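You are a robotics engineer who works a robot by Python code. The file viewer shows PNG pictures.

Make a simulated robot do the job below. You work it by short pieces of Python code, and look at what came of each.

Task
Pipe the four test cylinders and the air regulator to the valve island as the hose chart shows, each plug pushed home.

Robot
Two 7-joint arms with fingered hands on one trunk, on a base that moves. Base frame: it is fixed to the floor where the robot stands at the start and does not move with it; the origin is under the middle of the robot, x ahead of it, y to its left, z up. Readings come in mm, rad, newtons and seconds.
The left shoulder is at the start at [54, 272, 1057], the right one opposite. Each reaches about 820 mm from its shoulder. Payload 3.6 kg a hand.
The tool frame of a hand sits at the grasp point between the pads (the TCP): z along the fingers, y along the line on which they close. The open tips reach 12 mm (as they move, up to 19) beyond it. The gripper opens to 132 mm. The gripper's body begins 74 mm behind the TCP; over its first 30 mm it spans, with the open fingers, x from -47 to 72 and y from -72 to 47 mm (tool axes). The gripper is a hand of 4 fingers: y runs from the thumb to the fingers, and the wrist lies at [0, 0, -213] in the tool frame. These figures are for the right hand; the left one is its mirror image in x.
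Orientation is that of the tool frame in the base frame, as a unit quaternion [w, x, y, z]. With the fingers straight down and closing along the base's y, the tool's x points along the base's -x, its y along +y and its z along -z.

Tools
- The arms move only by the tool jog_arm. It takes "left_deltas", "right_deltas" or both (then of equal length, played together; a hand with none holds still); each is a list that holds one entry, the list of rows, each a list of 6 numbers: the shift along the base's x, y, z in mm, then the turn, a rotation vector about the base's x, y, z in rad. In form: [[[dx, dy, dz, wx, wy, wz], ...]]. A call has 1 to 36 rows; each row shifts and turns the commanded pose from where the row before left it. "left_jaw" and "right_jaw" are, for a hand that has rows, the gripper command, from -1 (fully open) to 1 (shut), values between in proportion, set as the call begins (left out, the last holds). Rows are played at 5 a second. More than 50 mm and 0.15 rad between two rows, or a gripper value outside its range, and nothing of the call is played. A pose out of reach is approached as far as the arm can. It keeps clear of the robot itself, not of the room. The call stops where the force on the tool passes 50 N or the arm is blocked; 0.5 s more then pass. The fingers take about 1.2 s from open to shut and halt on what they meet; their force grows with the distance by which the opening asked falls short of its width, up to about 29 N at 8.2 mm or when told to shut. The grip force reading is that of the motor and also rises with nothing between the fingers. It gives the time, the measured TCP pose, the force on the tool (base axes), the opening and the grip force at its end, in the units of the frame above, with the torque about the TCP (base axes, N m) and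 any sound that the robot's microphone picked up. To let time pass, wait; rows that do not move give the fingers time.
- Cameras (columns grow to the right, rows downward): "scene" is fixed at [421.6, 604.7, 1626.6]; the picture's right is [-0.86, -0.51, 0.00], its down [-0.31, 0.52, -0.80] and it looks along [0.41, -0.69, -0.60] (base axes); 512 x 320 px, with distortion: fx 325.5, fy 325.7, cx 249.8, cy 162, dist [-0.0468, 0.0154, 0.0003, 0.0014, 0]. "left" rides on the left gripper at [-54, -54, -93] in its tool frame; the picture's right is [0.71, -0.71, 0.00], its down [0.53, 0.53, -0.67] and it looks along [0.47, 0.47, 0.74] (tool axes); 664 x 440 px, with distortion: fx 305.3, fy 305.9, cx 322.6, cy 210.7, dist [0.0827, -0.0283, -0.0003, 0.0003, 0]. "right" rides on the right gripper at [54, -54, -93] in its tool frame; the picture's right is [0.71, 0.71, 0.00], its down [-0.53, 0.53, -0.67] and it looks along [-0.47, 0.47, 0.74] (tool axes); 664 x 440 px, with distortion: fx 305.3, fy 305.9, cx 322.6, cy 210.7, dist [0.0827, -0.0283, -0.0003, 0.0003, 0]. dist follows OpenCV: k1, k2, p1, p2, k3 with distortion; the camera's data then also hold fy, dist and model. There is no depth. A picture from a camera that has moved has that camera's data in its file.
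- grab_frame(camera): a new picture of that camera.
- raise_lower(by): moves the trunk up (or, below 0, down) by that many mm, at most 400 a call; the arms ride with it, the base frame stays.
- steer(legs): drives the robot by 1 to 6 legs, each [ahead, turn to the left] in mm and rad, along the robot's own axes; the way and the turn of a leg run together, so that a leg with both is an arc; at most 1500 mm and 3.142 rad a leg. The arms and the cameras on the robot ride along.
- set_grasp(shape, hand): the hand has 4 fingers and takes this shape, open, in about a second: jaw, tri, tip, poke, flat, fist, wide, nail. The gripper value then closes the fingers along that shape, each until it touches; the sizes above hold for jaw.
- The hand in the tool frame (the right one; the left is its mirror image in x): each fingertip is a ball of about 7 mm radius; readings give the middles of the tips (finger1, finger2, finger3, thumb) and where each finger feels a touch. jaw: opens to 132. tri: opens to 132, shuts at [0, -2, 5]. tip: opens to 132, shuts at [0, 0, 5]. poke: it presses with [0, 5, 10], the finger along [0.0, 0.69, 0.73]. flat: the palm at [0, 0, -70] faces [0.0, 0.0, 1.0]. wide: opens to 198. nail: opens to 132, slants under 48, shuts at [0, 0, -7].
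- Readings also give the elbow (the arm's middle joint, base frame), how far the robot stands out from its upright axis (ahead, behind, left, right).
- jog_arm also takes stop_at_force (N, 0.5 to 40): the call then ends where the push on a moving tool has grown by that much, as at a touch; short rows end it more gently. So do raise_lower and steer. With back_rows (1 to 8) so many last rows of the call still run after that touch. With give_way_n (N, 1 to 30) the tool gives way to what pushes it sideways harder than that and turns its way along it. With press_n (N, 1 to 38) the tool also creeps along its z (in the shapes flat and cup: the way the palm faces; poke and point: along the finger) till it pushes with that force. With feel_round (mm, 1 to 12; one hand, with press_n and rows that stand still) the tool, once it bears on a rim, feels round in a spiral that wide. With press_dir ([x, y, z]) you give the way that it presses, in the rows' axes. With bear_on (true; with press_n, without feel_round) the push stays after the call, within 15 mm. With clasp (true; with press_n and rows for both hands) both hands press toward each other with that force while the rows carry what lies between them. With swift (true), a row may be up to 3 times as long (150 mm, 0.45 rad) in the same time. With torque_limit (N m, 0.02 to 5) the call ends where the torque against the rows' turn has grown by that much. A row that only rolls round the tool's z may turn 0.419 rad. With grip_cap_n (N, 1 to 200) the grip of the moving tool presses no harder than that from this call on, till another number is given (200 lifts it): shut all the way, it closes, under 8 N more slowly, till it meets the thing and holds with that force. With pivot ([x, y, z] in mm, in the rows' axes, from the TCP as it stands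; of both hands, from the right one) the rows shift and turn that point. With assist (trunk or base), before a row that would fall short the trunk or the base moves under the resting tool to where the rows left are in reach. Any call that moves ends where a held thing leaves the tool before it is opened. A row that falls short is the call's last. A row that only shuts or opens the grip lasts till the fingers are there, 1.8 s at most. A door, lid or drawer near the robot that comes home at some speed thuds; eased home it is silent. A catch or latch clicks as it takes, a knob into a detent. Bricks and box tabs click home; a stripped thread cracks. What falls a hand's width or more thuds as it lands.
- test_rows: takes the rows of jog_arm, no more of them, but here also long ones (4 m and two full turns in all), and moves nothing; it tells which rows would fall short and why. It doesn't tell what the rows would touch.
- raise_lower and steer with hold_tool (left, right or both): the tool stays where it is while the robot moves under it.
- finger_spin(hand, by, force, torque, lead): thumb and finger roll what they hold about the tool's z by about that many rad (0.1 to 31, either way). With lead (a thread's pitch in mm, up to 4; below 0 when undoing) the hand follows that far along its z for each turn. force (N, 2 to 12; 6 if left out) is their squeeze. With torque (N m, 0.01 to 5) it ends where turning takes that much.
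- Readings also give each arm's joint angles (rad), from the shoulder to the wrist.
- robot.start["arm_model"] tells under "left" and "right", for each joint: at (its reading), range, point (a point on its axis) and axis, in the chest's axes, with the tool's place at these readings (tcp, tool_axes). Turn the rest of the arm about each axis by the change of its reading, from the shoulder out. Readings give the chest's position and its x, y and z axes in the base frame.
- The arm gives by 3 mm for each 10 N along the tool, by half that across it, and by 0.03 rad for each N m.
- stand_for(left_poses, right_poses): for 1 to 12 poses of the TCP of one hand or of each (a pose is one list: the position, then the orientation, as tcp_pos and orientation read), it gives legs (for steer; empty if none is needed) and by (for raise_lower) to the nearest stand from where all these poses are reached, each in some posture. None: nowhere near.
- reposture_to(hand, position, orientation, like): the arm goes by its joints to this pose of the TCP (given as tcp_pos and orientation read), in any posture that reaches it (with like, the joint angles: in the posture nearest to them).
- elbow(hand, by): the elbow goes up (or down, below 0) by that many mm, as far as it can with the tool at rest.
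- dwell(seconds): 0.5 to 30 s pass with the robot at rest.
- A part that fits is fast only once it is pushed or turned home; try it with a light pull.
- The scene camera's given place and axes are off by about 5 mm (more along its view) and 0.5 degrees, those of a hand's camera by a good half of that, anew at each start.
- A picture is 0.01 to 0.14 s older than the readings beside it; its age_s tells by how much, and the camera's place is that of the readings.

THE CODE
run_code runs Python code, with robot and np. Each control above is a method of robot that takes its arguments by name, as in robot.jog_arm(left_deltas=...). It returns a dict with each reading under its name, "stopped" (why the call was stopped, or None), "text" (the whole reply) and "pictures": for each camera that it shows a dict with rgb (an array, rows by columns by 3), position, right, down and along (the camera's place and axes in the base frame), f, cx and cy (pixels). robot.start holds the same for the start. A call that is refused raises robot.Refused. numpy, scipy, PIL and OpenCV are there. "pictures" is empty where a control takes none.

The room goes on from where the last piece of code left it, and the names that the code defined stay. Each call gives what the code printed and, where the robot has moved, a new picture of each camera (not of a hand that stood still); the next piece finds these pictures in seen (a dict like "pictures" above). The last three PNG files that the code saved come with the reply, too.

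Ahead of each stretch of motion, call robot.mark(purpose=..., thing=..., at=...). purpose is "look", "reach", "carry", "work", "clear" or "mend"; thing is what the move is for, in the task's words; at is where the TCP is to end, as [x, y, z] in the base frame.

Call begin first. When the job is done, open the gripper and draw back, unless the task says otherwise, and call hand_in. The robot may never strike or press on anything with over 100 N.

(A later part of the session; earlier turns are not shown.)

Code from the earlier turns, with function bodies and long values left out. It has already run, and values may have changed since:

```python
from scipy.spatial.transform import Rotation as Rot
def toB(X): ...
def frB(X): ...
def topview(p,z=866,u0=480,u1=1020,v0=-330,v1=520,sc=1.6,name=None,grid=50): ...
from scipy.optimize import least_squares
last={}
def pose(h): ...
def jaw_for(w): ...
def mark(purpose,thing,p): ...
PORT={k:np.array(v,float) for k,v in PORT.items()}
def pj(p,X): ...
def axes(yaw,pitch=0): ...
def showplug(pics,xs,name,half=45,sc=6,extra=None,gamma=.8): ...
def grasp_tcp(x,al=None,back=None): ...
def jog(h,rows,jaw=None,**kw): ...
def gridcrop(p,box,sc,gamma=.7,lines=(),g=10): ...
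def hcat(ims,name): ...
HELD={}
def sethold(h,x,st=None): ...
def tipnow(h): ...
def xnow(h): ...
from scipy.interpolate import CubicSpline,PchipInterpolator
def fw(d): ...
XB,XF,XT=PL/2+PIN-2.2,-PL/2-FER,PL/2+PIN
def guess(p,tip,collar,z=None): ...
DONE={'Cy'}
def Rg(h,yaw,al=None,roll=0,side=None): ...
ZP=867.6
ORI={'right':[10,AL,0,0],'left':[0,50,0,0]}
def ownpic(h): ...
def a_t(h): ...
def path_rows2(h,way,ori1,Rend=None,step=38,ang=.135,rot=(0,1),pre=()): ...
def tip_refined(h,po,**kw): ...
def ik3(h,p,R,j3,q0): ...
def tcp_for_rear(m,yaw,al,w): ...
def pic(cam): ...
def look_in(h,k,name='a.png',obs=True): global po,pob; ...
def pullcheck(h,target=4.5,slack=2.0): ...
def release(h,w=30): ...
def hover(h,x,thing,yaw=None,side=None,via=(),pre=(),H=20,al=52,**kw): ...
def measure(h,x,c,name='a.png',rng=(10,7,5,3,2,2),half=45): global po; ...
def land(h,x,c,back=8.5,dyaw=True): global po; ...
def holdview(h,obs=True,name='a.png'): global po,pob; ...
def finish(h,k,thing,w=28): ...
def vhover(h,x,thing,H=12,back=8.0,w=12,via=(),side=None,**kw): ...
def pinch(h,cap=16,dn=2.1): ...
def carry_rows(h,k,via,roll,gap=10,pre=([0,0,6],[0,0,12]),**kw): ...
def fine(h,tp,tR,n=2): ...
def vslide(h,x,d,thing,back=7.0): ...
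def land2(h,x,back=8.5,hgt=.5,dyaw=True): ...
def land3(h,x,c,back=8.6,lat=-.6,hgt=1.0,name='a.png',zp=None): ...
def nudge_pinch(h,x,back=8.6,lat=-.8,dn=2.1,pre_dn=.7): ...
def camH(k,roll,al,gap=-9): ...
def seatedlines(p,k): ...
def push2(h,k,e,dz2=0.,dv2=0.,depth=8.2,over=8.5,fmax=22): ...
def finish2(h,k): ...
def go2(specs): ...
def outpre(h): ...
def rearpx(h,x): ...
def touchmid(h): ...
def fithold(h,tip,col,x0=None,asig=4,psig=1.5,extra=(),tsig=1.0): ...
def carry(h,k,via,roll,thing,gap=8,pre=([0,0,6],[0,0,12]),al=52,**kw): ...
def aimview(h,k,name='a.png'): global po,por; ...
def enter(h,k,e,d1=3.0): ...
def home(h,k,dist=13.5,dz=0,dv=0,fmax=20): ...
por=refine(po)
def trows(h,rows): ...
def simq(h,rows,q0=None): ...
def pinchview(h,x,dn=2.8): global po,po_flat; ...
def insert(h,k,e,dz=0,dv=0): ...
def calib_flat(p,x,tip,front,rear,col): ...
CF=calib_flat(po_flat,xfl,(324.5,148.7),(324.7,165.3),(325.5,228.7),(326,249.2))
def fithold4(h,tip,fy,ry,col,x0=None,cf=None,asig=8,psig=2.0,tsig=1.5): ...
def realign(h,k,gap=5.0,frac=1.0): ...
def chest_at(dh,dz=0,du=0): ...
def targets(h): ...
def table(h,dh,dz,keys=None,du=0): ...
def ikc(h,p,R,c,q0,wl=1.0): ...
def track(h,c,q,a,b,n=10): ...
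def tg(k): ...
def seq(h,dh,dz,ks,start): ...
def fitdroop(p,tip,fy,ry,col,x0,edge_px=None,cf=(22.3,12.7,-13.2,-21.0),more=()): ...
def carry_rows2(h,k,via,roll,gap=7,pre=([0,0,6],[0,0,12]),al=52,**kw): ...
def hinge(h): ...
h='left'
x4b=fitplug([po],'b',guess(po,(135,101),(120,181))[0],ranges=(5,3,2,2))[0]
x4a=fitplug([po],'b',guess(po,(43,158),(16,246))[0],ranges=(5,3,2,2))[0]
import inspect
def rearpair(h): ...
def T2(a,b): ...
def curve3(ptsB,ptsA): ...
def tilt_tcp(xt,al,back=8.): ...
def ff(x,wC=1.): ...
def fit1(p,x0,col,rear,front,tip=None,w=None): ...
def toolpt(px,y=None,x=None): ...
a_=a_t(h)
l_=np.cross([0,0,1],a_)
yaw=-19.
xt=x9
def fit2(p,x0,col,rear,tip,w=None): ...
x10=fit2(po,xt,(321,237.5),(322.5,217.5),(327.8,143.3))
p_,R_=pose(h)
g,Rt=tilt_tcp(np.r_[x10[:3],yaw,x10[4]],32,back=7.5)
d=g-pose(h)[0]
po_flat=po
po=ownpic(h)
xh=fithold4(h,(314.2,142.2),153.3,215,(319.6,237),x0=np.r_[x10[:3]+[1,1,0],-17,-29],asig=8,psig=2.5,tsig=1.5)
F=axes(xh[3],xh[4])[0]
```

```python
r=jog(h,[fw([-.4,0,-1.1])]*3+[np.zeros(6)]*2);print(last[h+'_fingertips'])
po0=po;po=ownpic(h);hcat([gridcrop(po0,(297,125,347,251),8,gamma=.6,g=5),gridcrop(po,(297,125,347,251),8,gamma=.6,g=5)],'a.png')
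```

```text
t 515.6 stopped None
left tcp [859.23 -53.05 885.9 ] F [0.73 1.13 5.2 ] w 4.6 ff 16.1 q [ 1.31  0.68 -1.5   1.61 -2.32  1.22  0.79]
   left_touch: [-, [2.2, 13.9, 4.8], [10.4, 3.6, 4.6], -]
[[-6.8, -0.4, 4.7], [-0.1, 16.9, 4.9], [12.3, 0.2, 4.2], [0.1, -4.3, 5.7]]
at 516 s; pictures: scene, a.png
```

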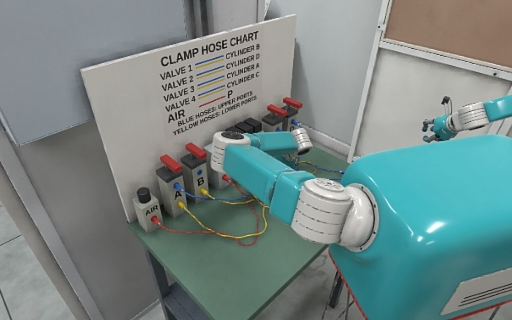

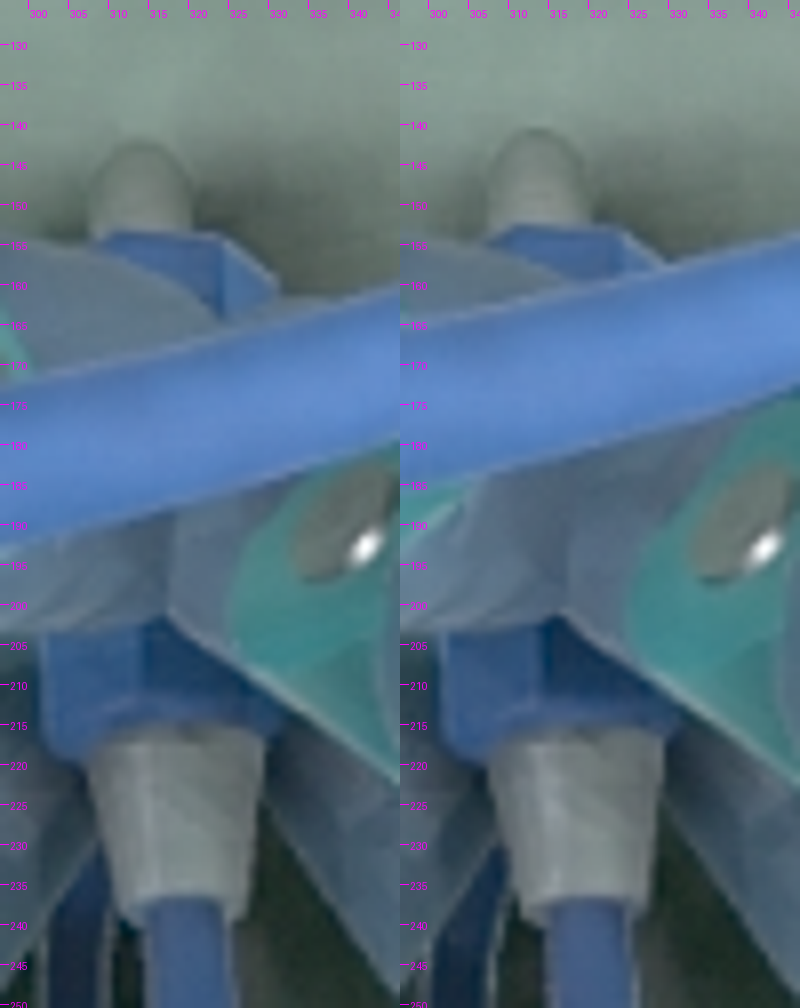

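```python
def fit3(x0,tip,fy,ry,col,table=True):
    p,R=pose(h);Pt=p+R@touchmid(h)
    def ff(x):
        F,L,N=axes(x[3],x[4]);P=lambda a,u=0,l=0:pj(po,frB(x[:3]+a*F+u*N+l*L))
        dv=x[:3]-toB(po['position']);dv/=np.linalg.norm(dv);ct=dv@F;c0=np.cos(np.radians(72.));dc=ct-c0
        zmin=min((x[:3]+20.3*F)[2]-2,(x[:3]+12.7*F-6.5*N)[2])
        return np.r_[(P(CF[0]+.0*dc)-tip)/.5,(P(CF[3]+2*dc)-col)/.5,(P(CF[1],6.5)[1]-fy)/.6,(P(CF[2]-2.3*dc,6.5)[1]-ry)/.6,(Pt-x[:3])@N/1.5,(zmin-861)/(.6 if table else 99)]
    r=least_squares(ff,x0);F,L,N=axes(r.x[3],r.x[4]);print(r.x,r.fun,(Pt-r.x[:3])@np.stack([F,L,N],1));return r.x
xa=fit3(xh,(313.7,140.6),152.4,215.5,(319.8,237),table=False);sethold(h,xa)
xb=fit3(xh,(313.7,140.6),152.4,215.5,(319.8,237));sethold(h,xb);print('rel angle',np.degrees(np.arccos(HELD[h][1][2])))
```

```text
[863.99 -51.22 870.43 -14.86 -27.57] [-0.01 -0.41  0.01  0.99  0.82 -1.54  0.21 -0.02] [-11.93  -0.71   0.32]
held tip [-7.51 -0.96 34.42] axis [-0.4  -0.31  0.87]
[864.12 -51.3  872.22 -14.8  -28.86] [-0.06 -0.37  0.05  1.73  0.09 -1.65 -1.06 -1.01] [-11.19  -0.65  -1.59]
held tip [-7.95 -1.44 33.24] axis [-0.38 -0.29  0.88]
rel angle 28.73388059617243
at 516 s; pictures: none, as the robot has not moved
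```

```python
zt=pose(h)[1][:,2]
rows,ori,tp=carry_rows2(h,'3b',[[830,-42,935],[832,-12,966]],0,gap=7,pre=([-1,0,4],-10*zt,-16*zt),al=61,rot=(0.1,.8),step=25)
t_=trows(h,rows);print(tp,len(rows),t_);assert 'every row' in t_
mark('carry','blue hose plug to valve 3 upper port',tp)
r=jog(h,rows); ORI[h]=ori; print(r['stopped'],pose(h)[0]-tp); aimview(h,'3b')
```

```text
[894.18  12.11 965.63] 12 every row is in reach
t 518.4 stopped None
left tcp [893.68  13.86 964.1 ] F [-0.5  -0.44 -0.3 ] w 4.2 ff 10.9 q [ 1.41  0.79 -1.69  1.87 -2.72  1.59  1.31]
   left_touch: [-, [1.4, 13.6, 4.6], [8.7, 2.9, 4.5], -]
None [-0.49  1.75 -1.53]
refined by ['1b', '3b'] [0.04 0.12 0.09] [ 0.56 -0.5   0.65]
cam shift [ 0.65 -0.61 -0.44]
expected tip px [313.67 140.42] collar px [319.86 238.35] [[-6.8, -0.4, 4.7], [0.1, 16.5, 5.7], [12.3, 0.2, 4.2], [0.1, -4.3, 5.7]]
at 518 s; pictures: scene, left, a.png
```

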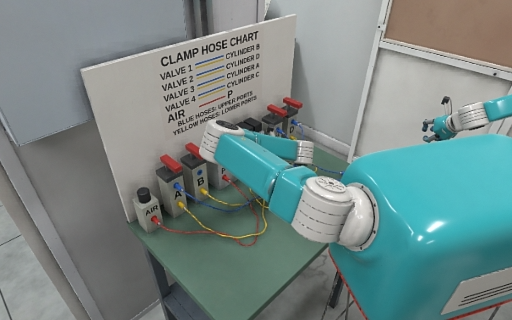

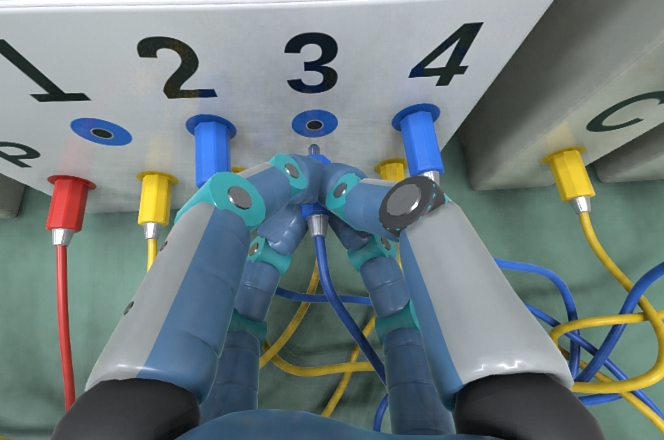

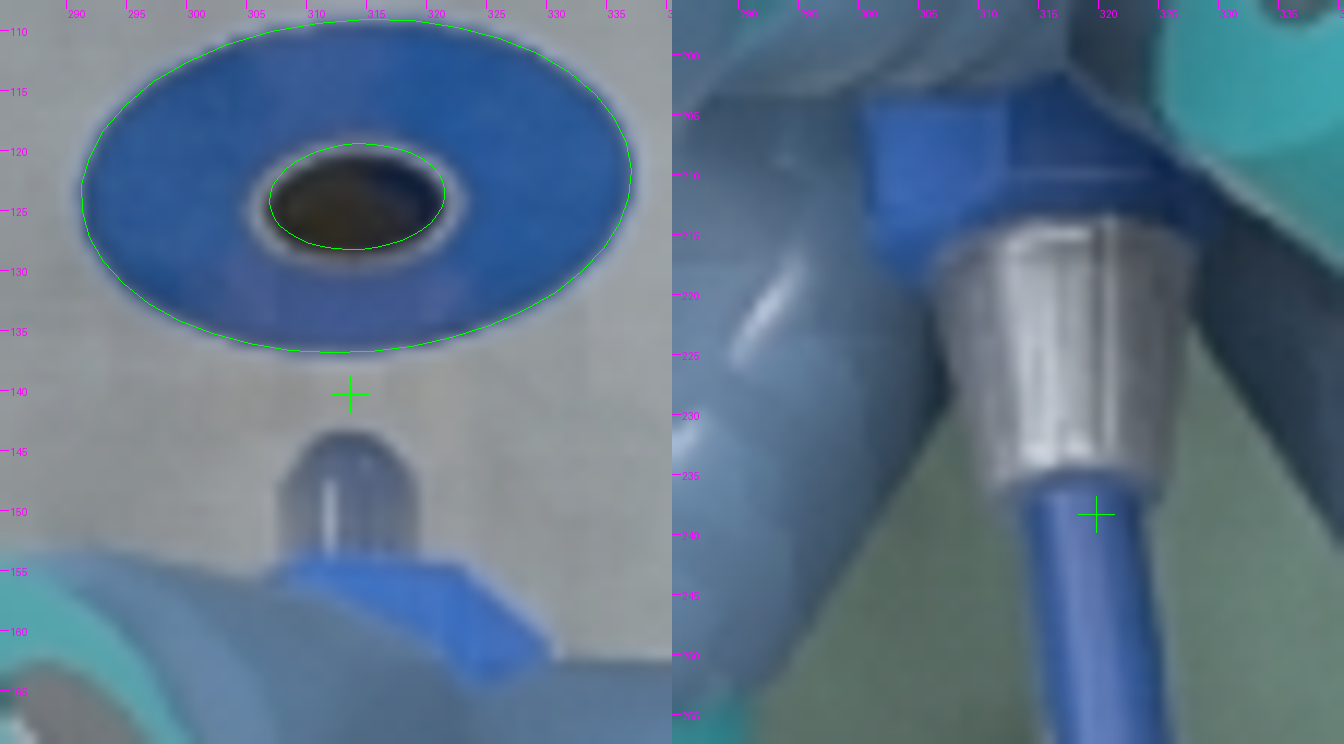

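```python
def fit4(tip,fy,ry,col,sp=-11.3,psig=.8):
    x0=xnow(h);P0=x0[:3]+sp*axes(x0[3],x0[4])[0]
    def ff(x):
        F,L,N=axes(x[3],x[4]);P=lambda a,u=0,l=0:pj(po,frB(x[:3]+a*F+u*N+l*L))
        dv=x[:3]-toB(po['position']);dv/=np.linalg.norm(dv);dc=dv@F-np.cos(np.radians(72.))
        return np.r_[(P(CF[0])-tip)/.5,(P(CF[3]+2*dc)-col-(0,.86))/.5,(P(CF[1],6.5)[1]-fy)/.6,(P(CF[2]-2.3*dc,6.5)[1]-ry+1)/.6,(x[:3]+sp*F-P0)/psig]
    r=least_squares(ff,x0);F=axes(r.x[3],r.x[4])[0];print(x0,r.x,r.fun,'tip change',r.x[:3]+XT*F-tipnow(h)[0]);return r.x
xh=fit4((313.5,143.2),153.7,213.6,(318.3,234.8));sethold(h,xh);print('rel',np.degrees(np.arccos(HELD[h][1][2])))
e=PORT['3b']-tip_refined(h,po);print(e,hinge(h))
```

```text
[903.94  16.29 953.94  -0.09  -0.6 ] [904.34  16.61 952.85  -0.65  -5.26] [ 0.03  0.41  0.12  0.6  -0.83 -0.26  0.56  0.54 -0.22] tip change [ 0.3   0.11 -2.9 ]
held tip [-6.36  0.35 34.91] axis [-0.32 -0.25  0.91]
rel 24.03477372991904
refined by ['1b', '3b'] [0.04 0.12 0.09] [ 0.56 -0.5   0.65]
[ 6.58 -0.79  5.18] {'dz': -2.0181791469567387, 'dv': -0.17071385210547038}
at 518 s; pictures: none, as the robot has not moved
```

```python
mark('work','plug into port 3b',pose(h)[0]+[e[0]+8.5,e[1],e[2]])
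jog(h,[fw([1.5,e[1]*.7,e[2]*.7])]);e2=e-[1.5,e[1]*.7,e[2]*.7]
ok=insert(h,'3b',e2,**hinge(h)); print(ok,DONE)
```

```text
t 519.2 stopped None
left tcp [895.24  11.9  966.3 ] F [-0.27 -1.31 -1.1 ] w 4.2 ff 10.7 q [ 1.42  0.79 -1.68  1.87 -2.72  1.59  1.3 ]
   left_touch: [-, [1.2, 13.9, 5.4], [8.9, 2.5, 4.5], -]
t 520.7 stopped None
left tcp [902.16  11.56 968.9 ] F [-1.81 -0.59 -0.3 ] w 4.3 ff 11.2 q [ 1.42  0.8  -1.68  1.85 -2.72  1.56  1.29]
   left_touch: [-, [0.4, 13.6, 5.1], [8.9, 3.3, 4.2], -]
tip-port [ 1.18 -0.56  0.01]
t 522.4 stopped None
left tcp [907.35  11.91 967.6 ] F [-16.2    1.38   3.7 ] w 4.6 ff 15.8 q [ 1.42  0.8  -1.67  1.83 -2.71  1.53  1.27]
   left_touch: [-, [0.8, 13.8, 5.3], [8.0, 2.6, 4.5], -]
tip-port [ 6.33 -0.32 -1.41] [[-6.8, -0.4, 4.7], [-0.2, 16.7, 4.8], [11.3, -0.3, 3.7], [0.1, -3.3, 3.9]]
refined by ['1b'] [0.08 0.08 0.07] [ 0.49 -1.01  0.22]
cam shift [ 0.99 -0.56  0.13]
expected tip px [313.51 143.41] collar px [318.4  236.79] [[-6.8, -0.4, 4.7], [-0.2, 16.7, 4.8], [11.3, -0.3, 3.7], [0.1, -3.3, 3.9]]
False {'Ay', '2y', '1y', 'Db', '3y', 'By', '2b', 'Cb', 'Ab', 'AIR', '4y', 'P', '4b', 'Cy', 'Dy'}
at 522 s; pictures: scene, left, a.png
```

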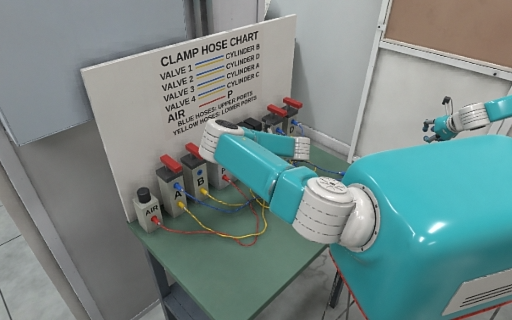

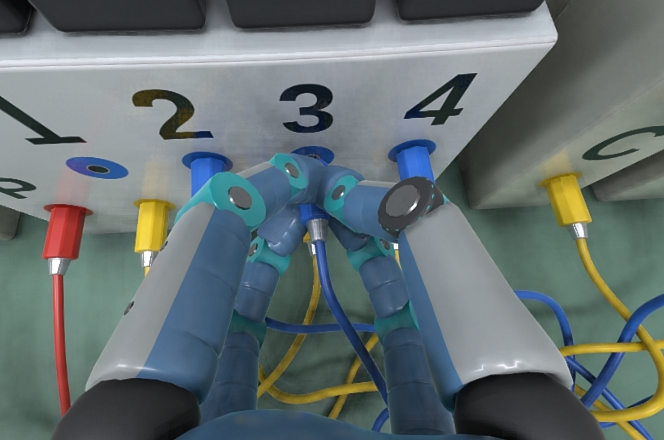

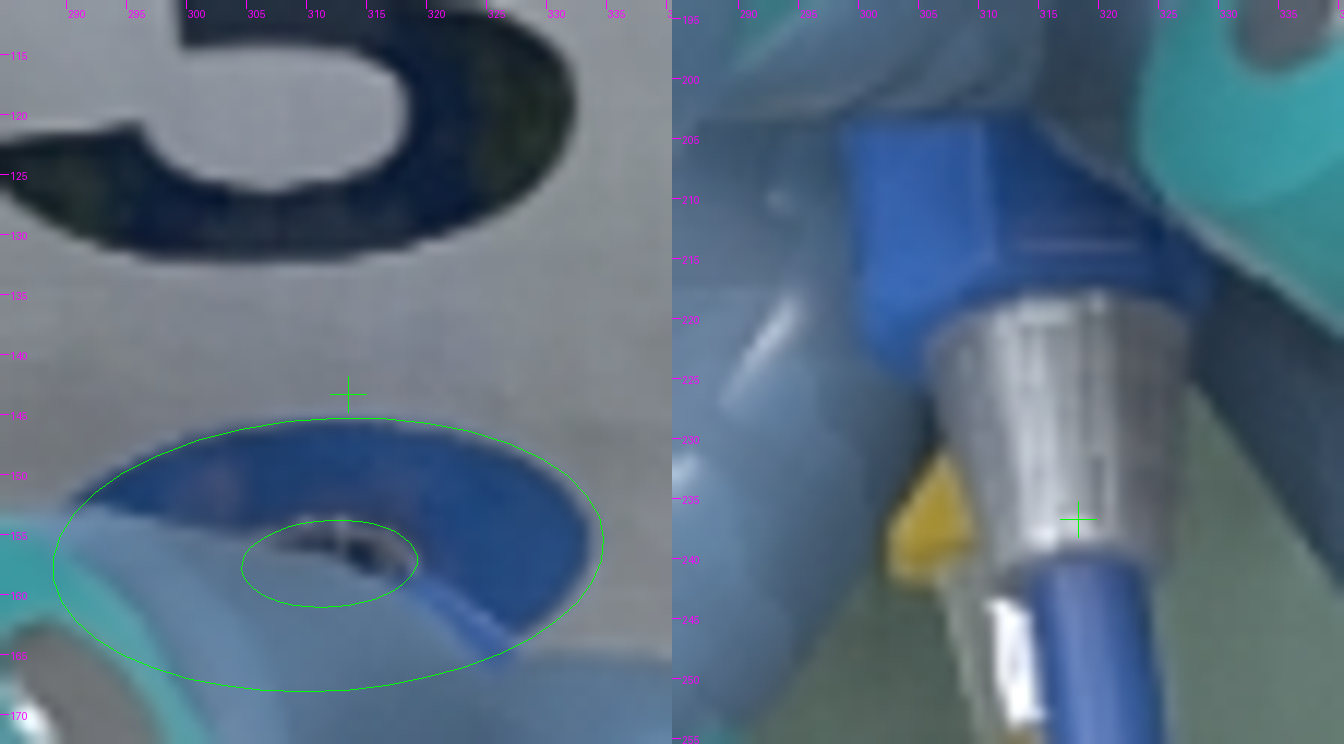

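```python
p_,R_=pose(h);sh=toB(por['position'])-toB(po['position']);Pt=p_+R_@touchmid(h)+sh
print('touch rel port',Pt-PORT['3b'],'tips',[np.round(p_+R_@np.array(t)+sh-PORT['3b'],1) for t in last[h+'_fingertips']],last[h+'_torque'],toB(last[h+'_torque']))
for pit in (-8,-4,0,4,8):
    def ff(y):
        F,L,N=axes(y[1],pit);c=PORT['3b']+(y[0]-XT)*F;P=lambda a,u=0:pj(por,frB(c+a*F+u*N))
        return np.r_[P(CF[3]+.3)-(318.8,240),P(CF[2]-.3,6.5)[1]-216.7]
    r_=least_squares(ff,[6,0]);F,L,N=axes(r_.x[1],pit);c=PORT['3b']+(r_.x[0]-XT)*F
    print(pit,r_.x,r_.fun,'front y',pj(por,frB(c+CF[1]*F+6.5*N)),'w',np.linalg.norm(pj(por,frB(c-13.3*F+4.2*L))-pj(por,frB(c-13.3*F-4.2*L))),(Pt-c)@np.stack([F,L,N],1))
gridcrop(po,(295,140,340,180),20,gamma=.6,g=5).save('a.png')
```

```text
touch rel port [-25.36  -0.66   1.94] tips [array([-18.6,   0.8,  14.2]), array([-26.2,   8.7,  -0.5]), array([-26.6, -11.5,   3.6]), array([-21.1,  -6. ,  12.2])] [0.08, 0.06, 0.08] [0.06 0.08 0.08]
-8 [4.86 0.64] [ 0.01  0.69 -0.7 ] front y [312.26 157.25] w 21.43785244293693 [-8.   -0.38 -1.61]
-4 [6.03 0.74] [ 0.    0.12 -0.12] front y [312.17 156.21] w 21.016284144989463 [-9.22 -0.33  0.17]
0 [6.99 0.85] [-0.01 -0.48  0.48] front y [312.11 155.41] w 20.637776499089135 [-10.1   -0.29   1.94]
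4 [7.76 0.96] [-0.02 -1.1   1.09] front y [312.07 154.89] w 20.293387496350647 [-10.68  -0.24   3.71]
8 [8.36 1.07] [-0.03 -1.76  1.71] front y [312.05 154.65] w 19.97603768585174 [-10.96  -0.19   5.45]
at 522 s; pictures: a.png
```

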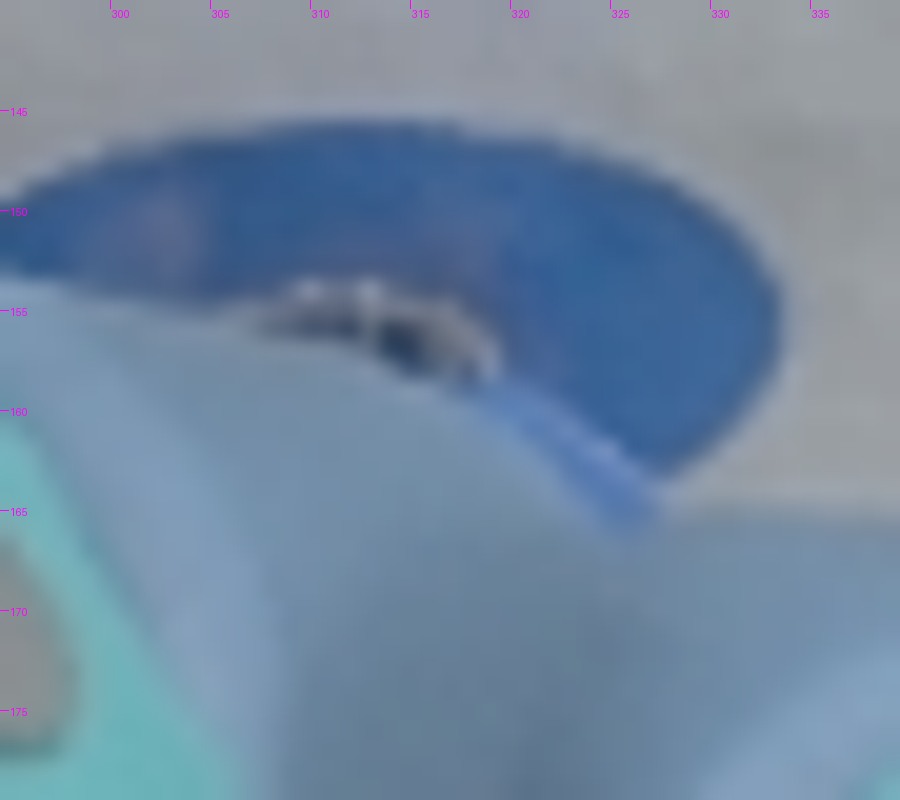

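```python
p_,R_=pose(h);piv=PORT['3b']-sh+[2,0,0];w=np.array([0,-np.radians(8.),0]);Rd=Rot.from_rotvec(w).as_matrix()
d=piv+Rd@(p_-piv)-p_;print(d)
mark('work','plug into port 3b',p_+d+[5,0,0])
r=jog(h,[fw([-4,0,.8])]+[np.r_[frB(d/2+[-1,0,.3]),frB(w/2)]]*2+[np.zeros(6)]*2);ORI[h][1]+=8
print(last[h+'_torque']);aimview(h,'3b')
```

```text
[-1.42  0.   -3.94]
t 523.6 stopped None
left tcp [905.19  11.44 965.1 ] F [-6.33  0.07 -0.4 ] w 4.5 ff 16.2 q [ 1.44  0.75 -1.78  1.83 -2.83  1.62  1.37]
   left_touch: [-, [0.9, 14.5, 4.7], [8.1, 2.5, 3.2], -]
[0.06, 0.04, 0.03]
refined by ['1b'] [0.08 0.11 0.07] [ 0.68 -1.03  0.29]
cam shift [ 1.   -0.75  0.21]
expected tip px [313.51 143.41] collar px [318.4  236.79] [[-6.8, -0.4, 4.7], [0.3, 18.5, 4.2], [11.3, -0.3, 3.7], [0.1, -3.3, 3.9]]
at 524 s; pictures: scene, left, a.png
```

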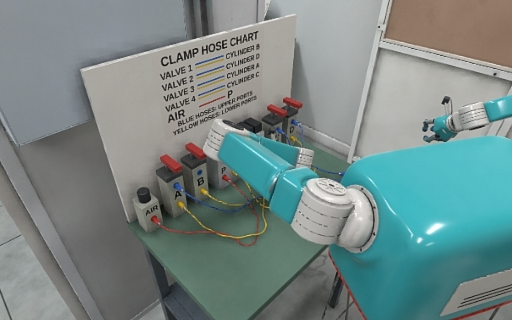

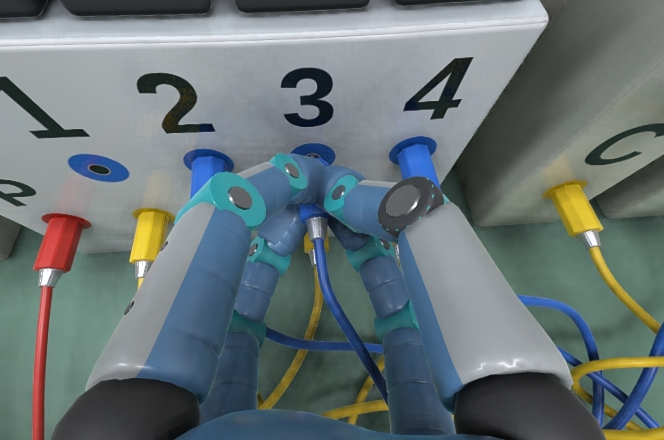

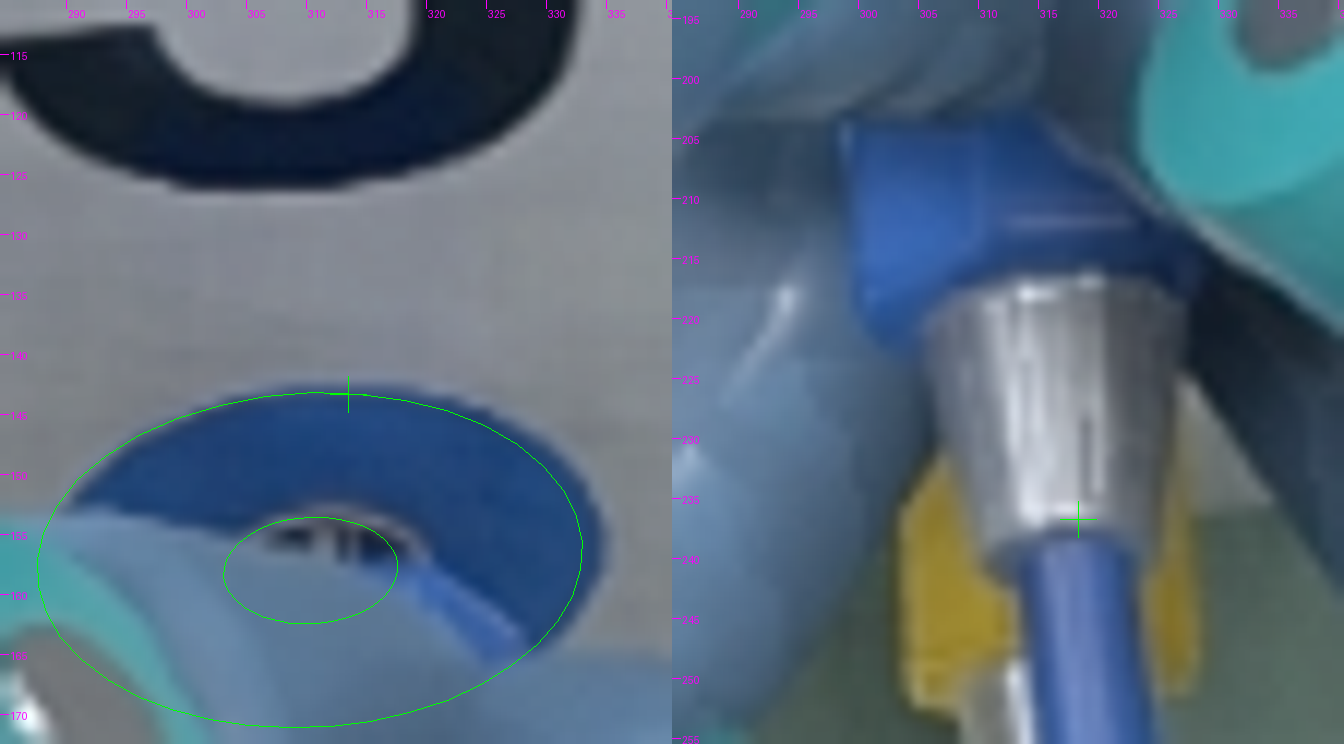

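```python
r=home(h,'3b',dist=9.5,fmax=14)
if 'snap' in r['text']: finish2(h,'3b')
else: aimview(h,'3b')
print(DONE)
```

```text
t 525.2 stopped None
left tcp [910.82  10.14 965.8 ] F [-13.49   0.55   0.1 ] w 4.5 ff 16.3 q [ 1.53  0.73 -1.9   1.81 -2.77  1.56  1.46]
   left_touch: [-, [1.1, 14.1, 4.7], [8.1, 3.1, 3.3], -]
   heard: snap
tip-port [11.33 -2.13  1.41] [[-6.8, -0.4, 4.7], [0.3, 18.5, 4.2], [10.8, 0.1, 3.9], [0.1, -3.3, 3.9]]
t 526.5 stopped None
left tcp [909.69  10.88 964.6 ] F [ 1.97 -0.41  1.4 ] w 4.2 ff 16.2 q [ 1.54  0.71 -1.93  1.82 -2.76  1.57  1.49]
   left_touch: [-, [0.6, 15.3, 4.8], [7.6, 3.0, 3.2], -]
PULL 1.9708964566176193 moved [-1.13  0.73 -1.2 ]
t 527.6 stopped None
left tcp [909.35  10.99 964.8 ] F [6.42 0.36 0.2 ] w 4.1 ff 16.0 q [ 1.54  0.71 -1.93  1.82 -2.76  1.58  1.49]
   left_touch: [-, [1.0, 14.9, 5.5], [7.7, 2.9, 4.4], -]
PULL 6.42244193082548 moved [-0.34  0.12  0.2 ]
{'Ay', '2y', '1y', 'Db', '3y', 'By', '2b', 'Cb', 'Ab', 'AIR', '4y', 'P', '4b', 'Cy', '3b', 'Dy'}
at 528 s; pictures: scene, left
```

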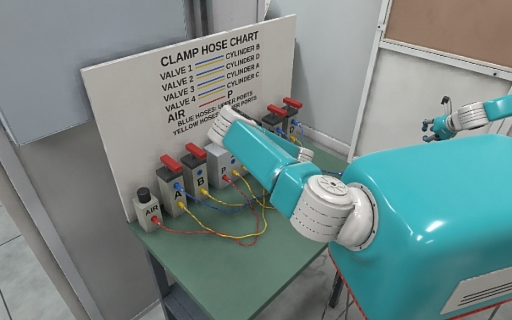

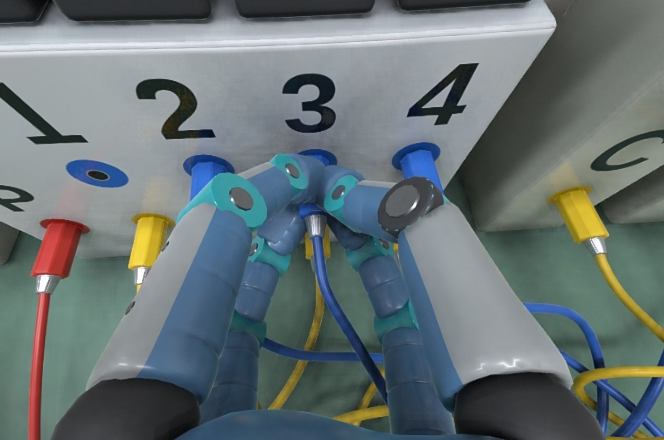

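```python
print(toB(last['left_elbow']));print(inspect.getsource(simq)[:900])
pr=pic('right');ps=[]
x=x4a.copy();g=grasp_tcp(x,al=52,back=8.3)
pre=[np.zeros(3),np.array([-3,0,3.]),np.array([-6,0,10.]),np.array([-12,0,15.])]
ori=[x[3],52,0,90];rows=path_rows2(h,[[835,-35,1003],[750,-160,975],g+[0,0,32]],ori,pre=pre,rot=(0,.92))+[np.zeros(6)]
print(len(rows),trows(h,rows))
showplug([pr],[x4a,x4b],'a.png',half=40)
```

```text
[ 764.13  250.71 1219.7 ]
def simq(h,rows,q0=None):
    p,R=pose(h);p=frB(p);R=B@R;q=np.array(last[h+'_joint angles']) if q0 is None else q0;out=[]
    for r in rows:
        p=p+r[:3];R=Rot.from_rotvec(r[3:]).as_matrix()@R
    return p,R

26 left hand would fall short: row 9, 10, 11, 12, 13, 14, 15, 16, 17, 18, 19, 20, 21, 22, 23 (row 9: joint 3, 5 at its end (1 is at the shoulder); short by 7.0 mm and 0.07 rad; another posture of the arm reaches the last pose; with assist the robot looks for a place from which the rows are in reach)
at 528 s; pictures: scene, a.png
```

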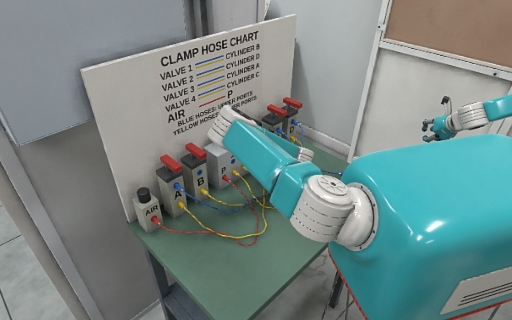

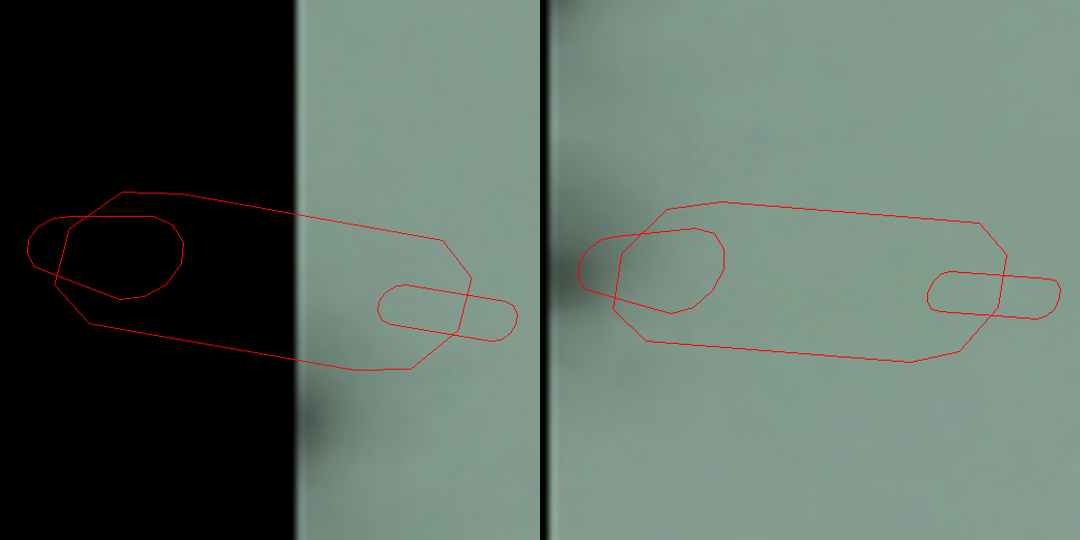

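```python
def rows_multi(h,keys,pre=(),step=38,ang=.135):
    # keys: list of (pos,[yaw,al,roll,side]); smooth in position and angles
    p0,R0_=pose(h);p0=p0+sum((np.array(d,float) for d in pre),np.zeros(3));o0=np.array(ORI[h],float)
    Rf=lambda o:Rg(h,o[0],o[1],o[2],o[3]);e0=Rot.from_matrix(Rf(o0).T@R0_).as_rotvec()
    K=np.array([np.r_[p0,o0]]+[np.r_[p,o] for p,o in keys],float)
    dl=np.maximum(np.linalg.norm(np.diff(K[:,:3],axis=0),axis=1)/step,np.radians(np.linalg.norm(np.diff(K[:,3:],axis=0),axis=1))/ang);sl=np.r_[0,np.cumsum(dl)];cs=PchipInterpolator(sl/sl[-1],K)
    for n in range(3,36-len(pre)):
        w=np.ones(n);w[0]=w[-1]=.55;t=np.r_[0,np.cumsum(w)]/w.sum();S=cs(t)
        Rs=[Rf(s[3:])@Rot.from_rotvec(e0*(1-a)).as_matrix() for s,a in zip(S,t)]
        dR=np.array([Rot.from_matrix(b@a_.T).as_rotvec() for a_,b in zip(Rs,Rs[1:])]);dP=np.diff(S[:,:3],axis=0)
        if np.linalg.norm(dP,axis=1).max()<=step*1.15 and np.linalg.norm(dR,axis=1).max()<=.145:break
    return [fw(d) for d in pre]+[np.r_[frB(d),frB(w)] for d,w in zip(dP,dR)]+[np.zeros(6)]
end=([715,-185,950],[-135,52,0,90])
for keys in ([([850,-10,1000],[-15,45,0,90]),([770,-110,985],[-75,35,0,90]),end],
             [([850,-10,1000],[-10,48,0,90]),([770,-100,985],[-70,52,0,90]),end],
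             [([850,0,1000],[-10,45,0,90]),([760,-30,975],[-80,45,0,90]),end],
             [([850,0,1000],[-20,40,0,90]),([780,-30,975],[-90,25,0,90]),end]):
    rows=rows_multi(h,keys,pre);print(len(rows),trows(h,rows))
```

```text
27 every row is in reach
29 every row is in reach
30 every row is in reach
28 every row is in reach
at 528 s; pictures: scene
```

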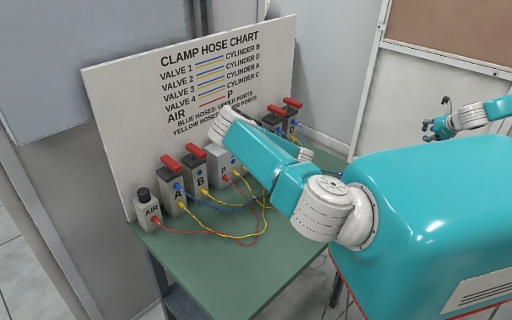

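```python
keys=[([850,-10,1000],[-10,48,0,90]),([770,-100,985],[-70,52,0,90]),([715,-180,950],[-130,52,0,90])]
rows=rows_multi(h,keys,pre)
t_=trows(h,rows+[np.r_[frB(np.array([-5,-10,-23.])),0,0,-.08]]*3);print(len(rows),t_);assert 'every row' in t_
mark('reach','plug of the last blue hose',np.array(keys[-1][0],float))
r=jog(h,rows,jaw=jaw_for(29));ORI[h]=list(keys[-1][1]);print(toB(last['left_elbow']))
po=ownpic(h); topview(po,z=ZP,u0=560,u1=900,v0=-320,v1=20,sc=3,name='a.png')
```

```text
28 every row is in reach
t 534.9 stopped None
left tcp [ 711.81 -179.2   949.5 ] F [0.41 0.01 0.9 ] w 29.2 ff 0.0 q [ 1.81  0.41 -2.32  1.21 -2.59 -0.78  0.3 ]
[ 724.63  149.87 1269.3 ]
at 535 s; pictures: scene, left, a.png
```

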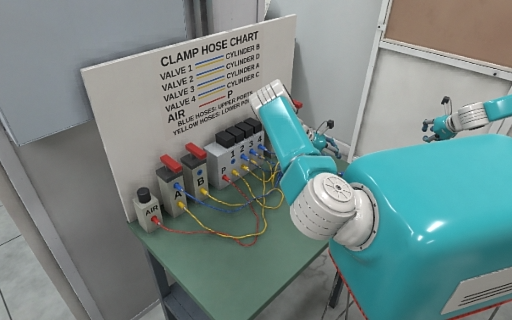

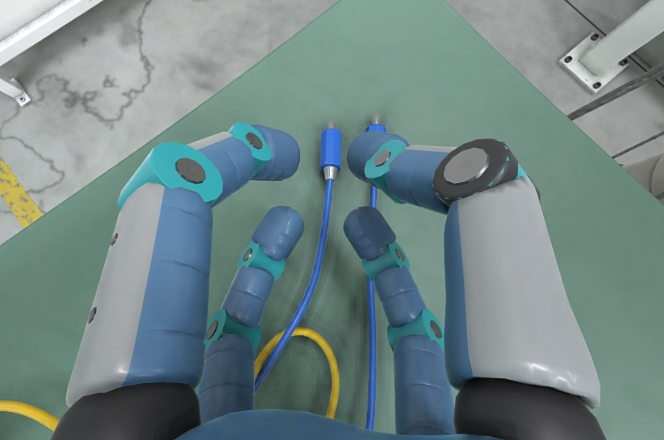

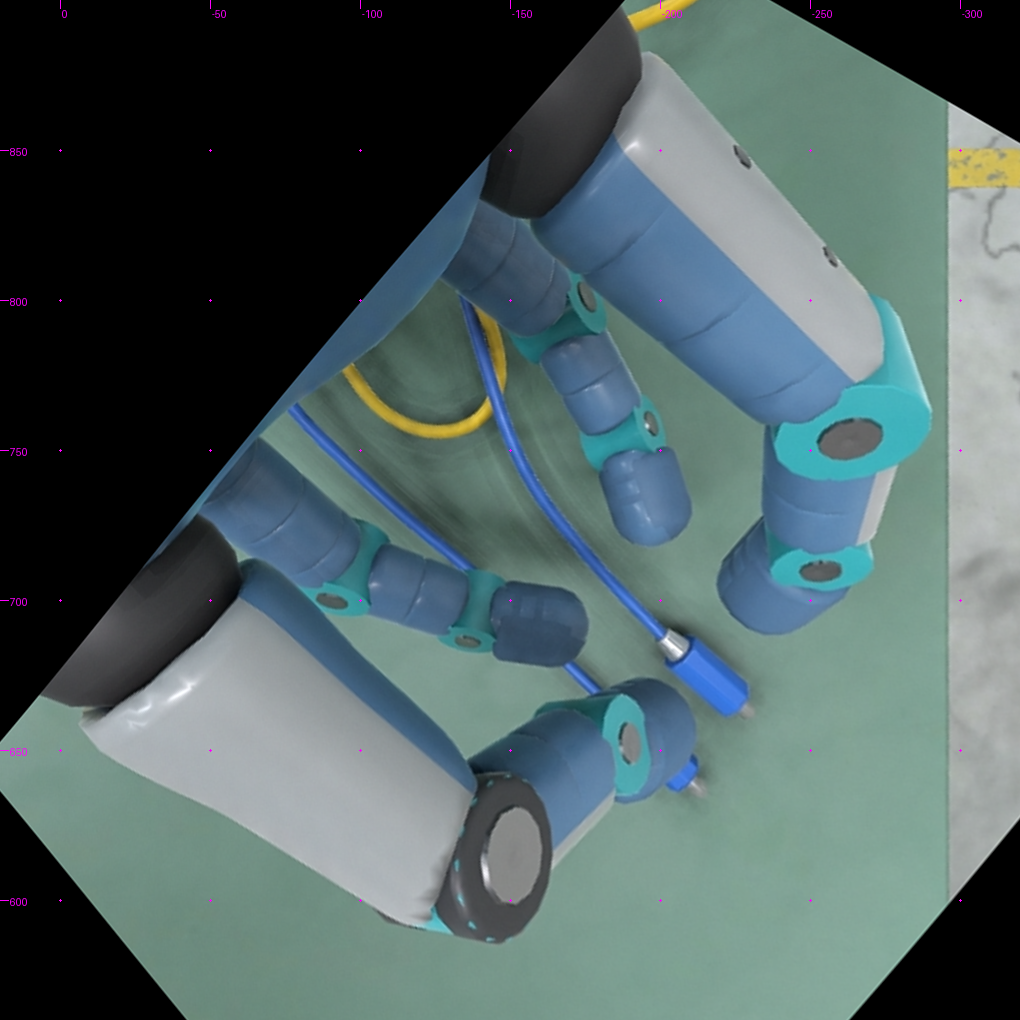

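```python
x,L_=guess(po,(331.5,120),(330,179)); print(x,L_)
x=measure(h,x,'b',half=45,rng=(5,3,2,2))
x4b=np.array([650,-199,ZP,-133,0.])
g=grasp_tcp(x,al=52,back=8.3); rows=path_rows2(h,[g+[0,0,28]],[x[3],52,0,90],rot=(0,.9),step=22)+[np.zeros(6)];t_=trows(h,rows);print(g,len(rows),t_);assert 'every row' in t_
mark('reach','blue hose plug',g); jog(h,rows); ORI[h]=[x[3],52,0,90]
x=measure(h,x,'b',half=45,rng=(5,3,2,2),name='b.png')
```

```text
[ 674.85 -215.46  867.6  -131.66    0.  ] 40.939907565840215
plug (array([ 675.22, -215.55,  867.6 , -131.95,    0.  ]), 53, 0.17) offset [-55.89   2.78  68.19] hand yaw -130
[ 677.93 -212.54  882.66] 5 every row is in reach
t 536.0 stopped None
left tcp [ 676.16 -211.65  911.  ] F [0.3  0.81 0.8 ] w 29.2 ff 0.1 q [ 1.73  0.27 -2.3   1.09 -2.58 -0.76  0.31]
plug (array([ 674.39, -214.97,  867.6 , -131.58,    0.  ]), 69, 0.21) offset [-8.05 -0.91 29.69] hand yaw -131.95263319173782
at 536 s; pictures: scene, left, a.png, b.png
```

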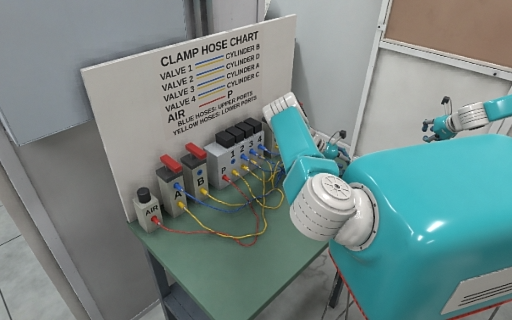

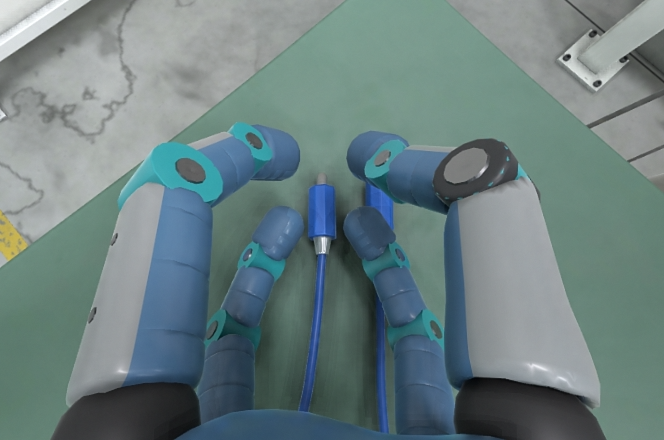

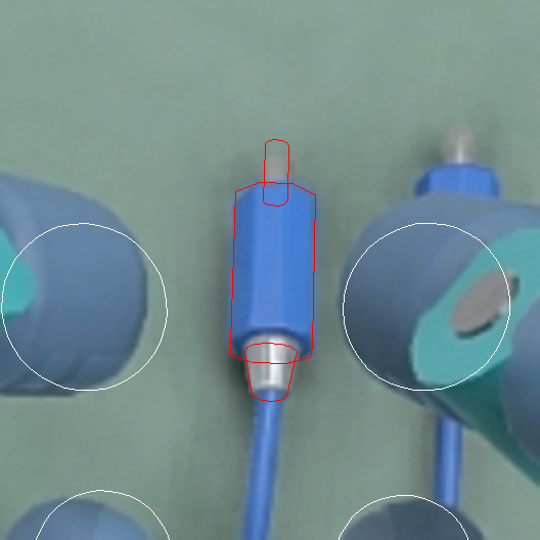

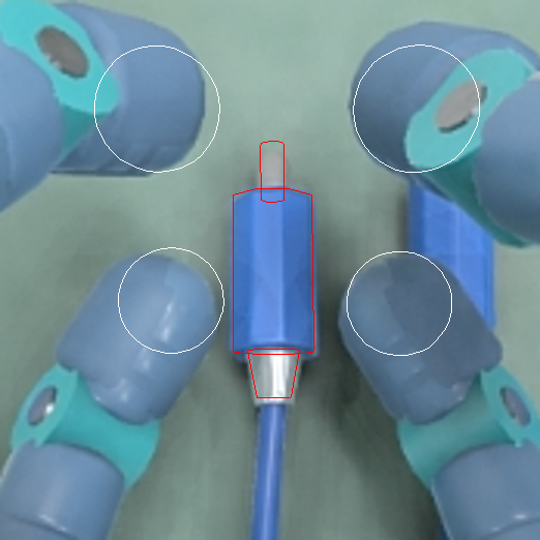

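```python
x=land3(h,x,'b',back=9.3,lat=-1.4,hgt=-0.3); rearpx(h,x)
```

```text
t 537.3 stopped None
left tcp [ 679.42 -212.65  883.2 ] F [-1.38  0.15  0.3 ] w 29.2 ff 0.1 q [ 1.66  0.23 -2.31  1.   -2.59 -0.78  0.3 ]
plug (array([ 674.73, -216.38,  867.6 , -135.29,    0.  ]), 48, 0.3) offset [-10.34   0.3    1.89] hand yaw -131.95263319173782
height 0.495218818315152
pinch point px [325.13 215.1 ]
at 537 s; pictures: scene, left, a.png, b.png
```

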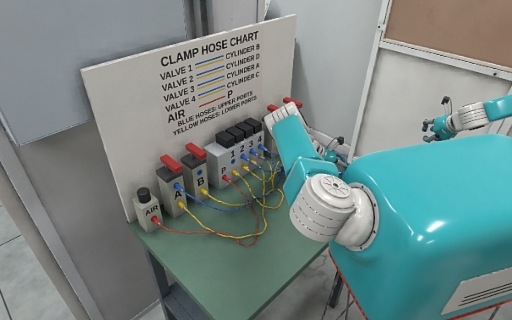

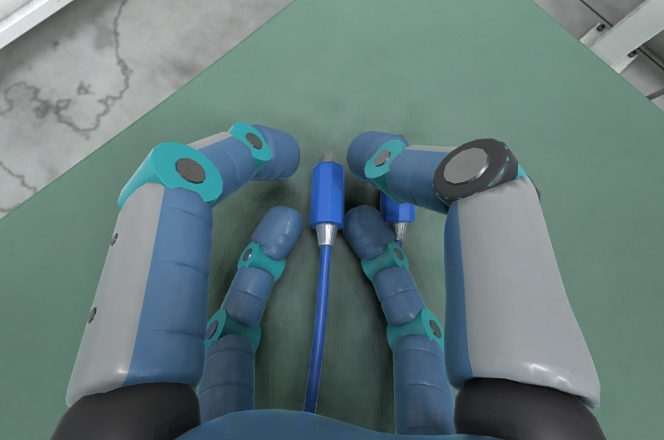

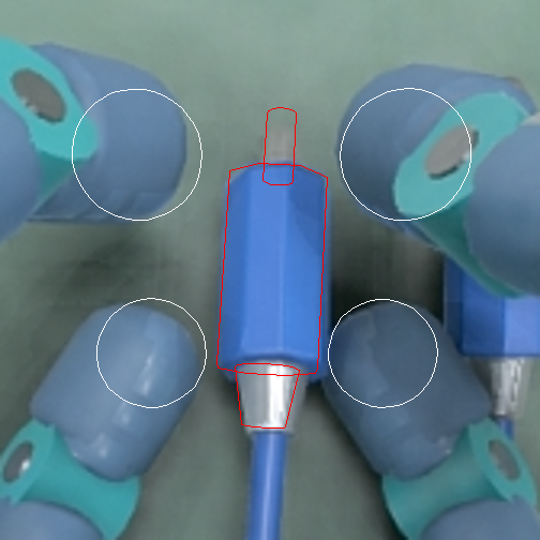

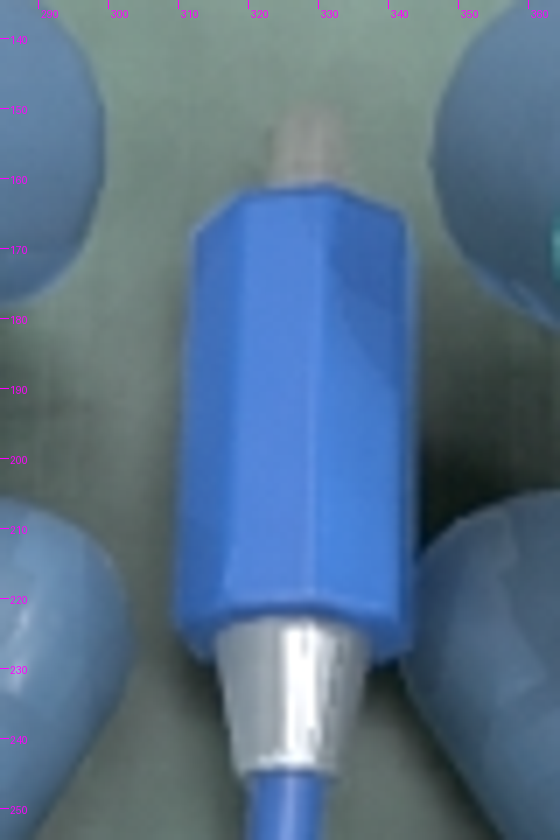

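```python
def fit5(x0,tip,fy,ry,col):
    def ff(x):
        F,L,N=axes(x[3],x[4]);P=lambda a,u=0,l=0:pj(po,frB(x[:3]+a*F+u*N+l*L))
        dv=x[:3]-toB(po['position']);dv/=np.linalg.norm(dv);dc=dv@F-np.cos(np.radians(72.))
        zmin=min((x[:3]+20.3*F)[2]-2.7,(x[:3]+12.7*F-6.6*N)[2],(x[:3]-13*F-6.6*N)[2])
        return np.r_[(P(CF[0])-tip)/.6,(P(CF[3]+2*dc)-col)/.5,(P(CF[1],6.5)[1]-fy)/.6,(P(CF[2]-2.3*dc,6.5)[1]-ry)/.6,(zmin-861)/.5]
    r=least_squares(ff,np.array(x0,float)+[0,0,1,0,-4]);print(r.x,r.fun);return r.x
def inhand(xx,ss=(-13.5,-8.5,0)):
    p_,R_=pose(h);F=axes(xx[3],xx[4])[0]
    for s in ss:
        q=R_.T@(xx[:3]+s*F-p_);print(s,'a %.1f l %.1f z %.1f'%(q@a_,q@l_,q[2]))
xf=fit5(x,(328.6,148.5),160.7,222.7,(325.5,244.6));inhand(xf)
g,Rt=tilt_tcp(np.r_[xf[:3],ORI[h][0],xf[4]],52,back=8.);print(g-pose(h)[0])
```

```text
[ 674.69 -215.99  869.54 -134.01  -10.15] [ 0.03 -0.16 -0.02  1.21 -0.25 -1.12 -0.4 ]
-13.5 a -13.6 l 0.7 z 1.0
-8.5 a -11.3 l 0.9 z 5.4
0 a -7.3 l 1.2 z 12.9
[-0.23 -0.12  0.16]
at 537 s; pictures: none, as the robot has not moved
```

```python
g,Rt=tilt_tcp(np.r_[xf[:3],ORI[h][0],xf[4]],43,back=8.);p_,R_=pose(h)
w=axes(ORI[h][0])[1]*np.radians(9.);d=g-p_;print(d)
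r=jog(h,[np.r_[frB(d/2),frB(w/2)]]*2+[np.zeros(6)]);ORI[h][1]=43
po=ownpic(h);gridcrop(po,(295,135,355,255),8,gamma=.7,g=5).save('a.png');inhand(xf)
```

```text
[-1.5  -1.54 -0.38]
t 538.1 stopped None
left tcp [ 677.81 -214.73  880.7 ] F [-0.63 -0.37  0.7 ] w 28.2 ff 0.0 q [ 1.76  0.16 -2.4   1.03 -2.62 -0.71  0.41]
-13.5 a -13.5 l 1.0 z -0.6
-8.5 a -10.5 l 1.2 z 3.4
0 a -5.4 l 1.5 z 10.2
at 538 s; pictures: scene, left, a.png
```

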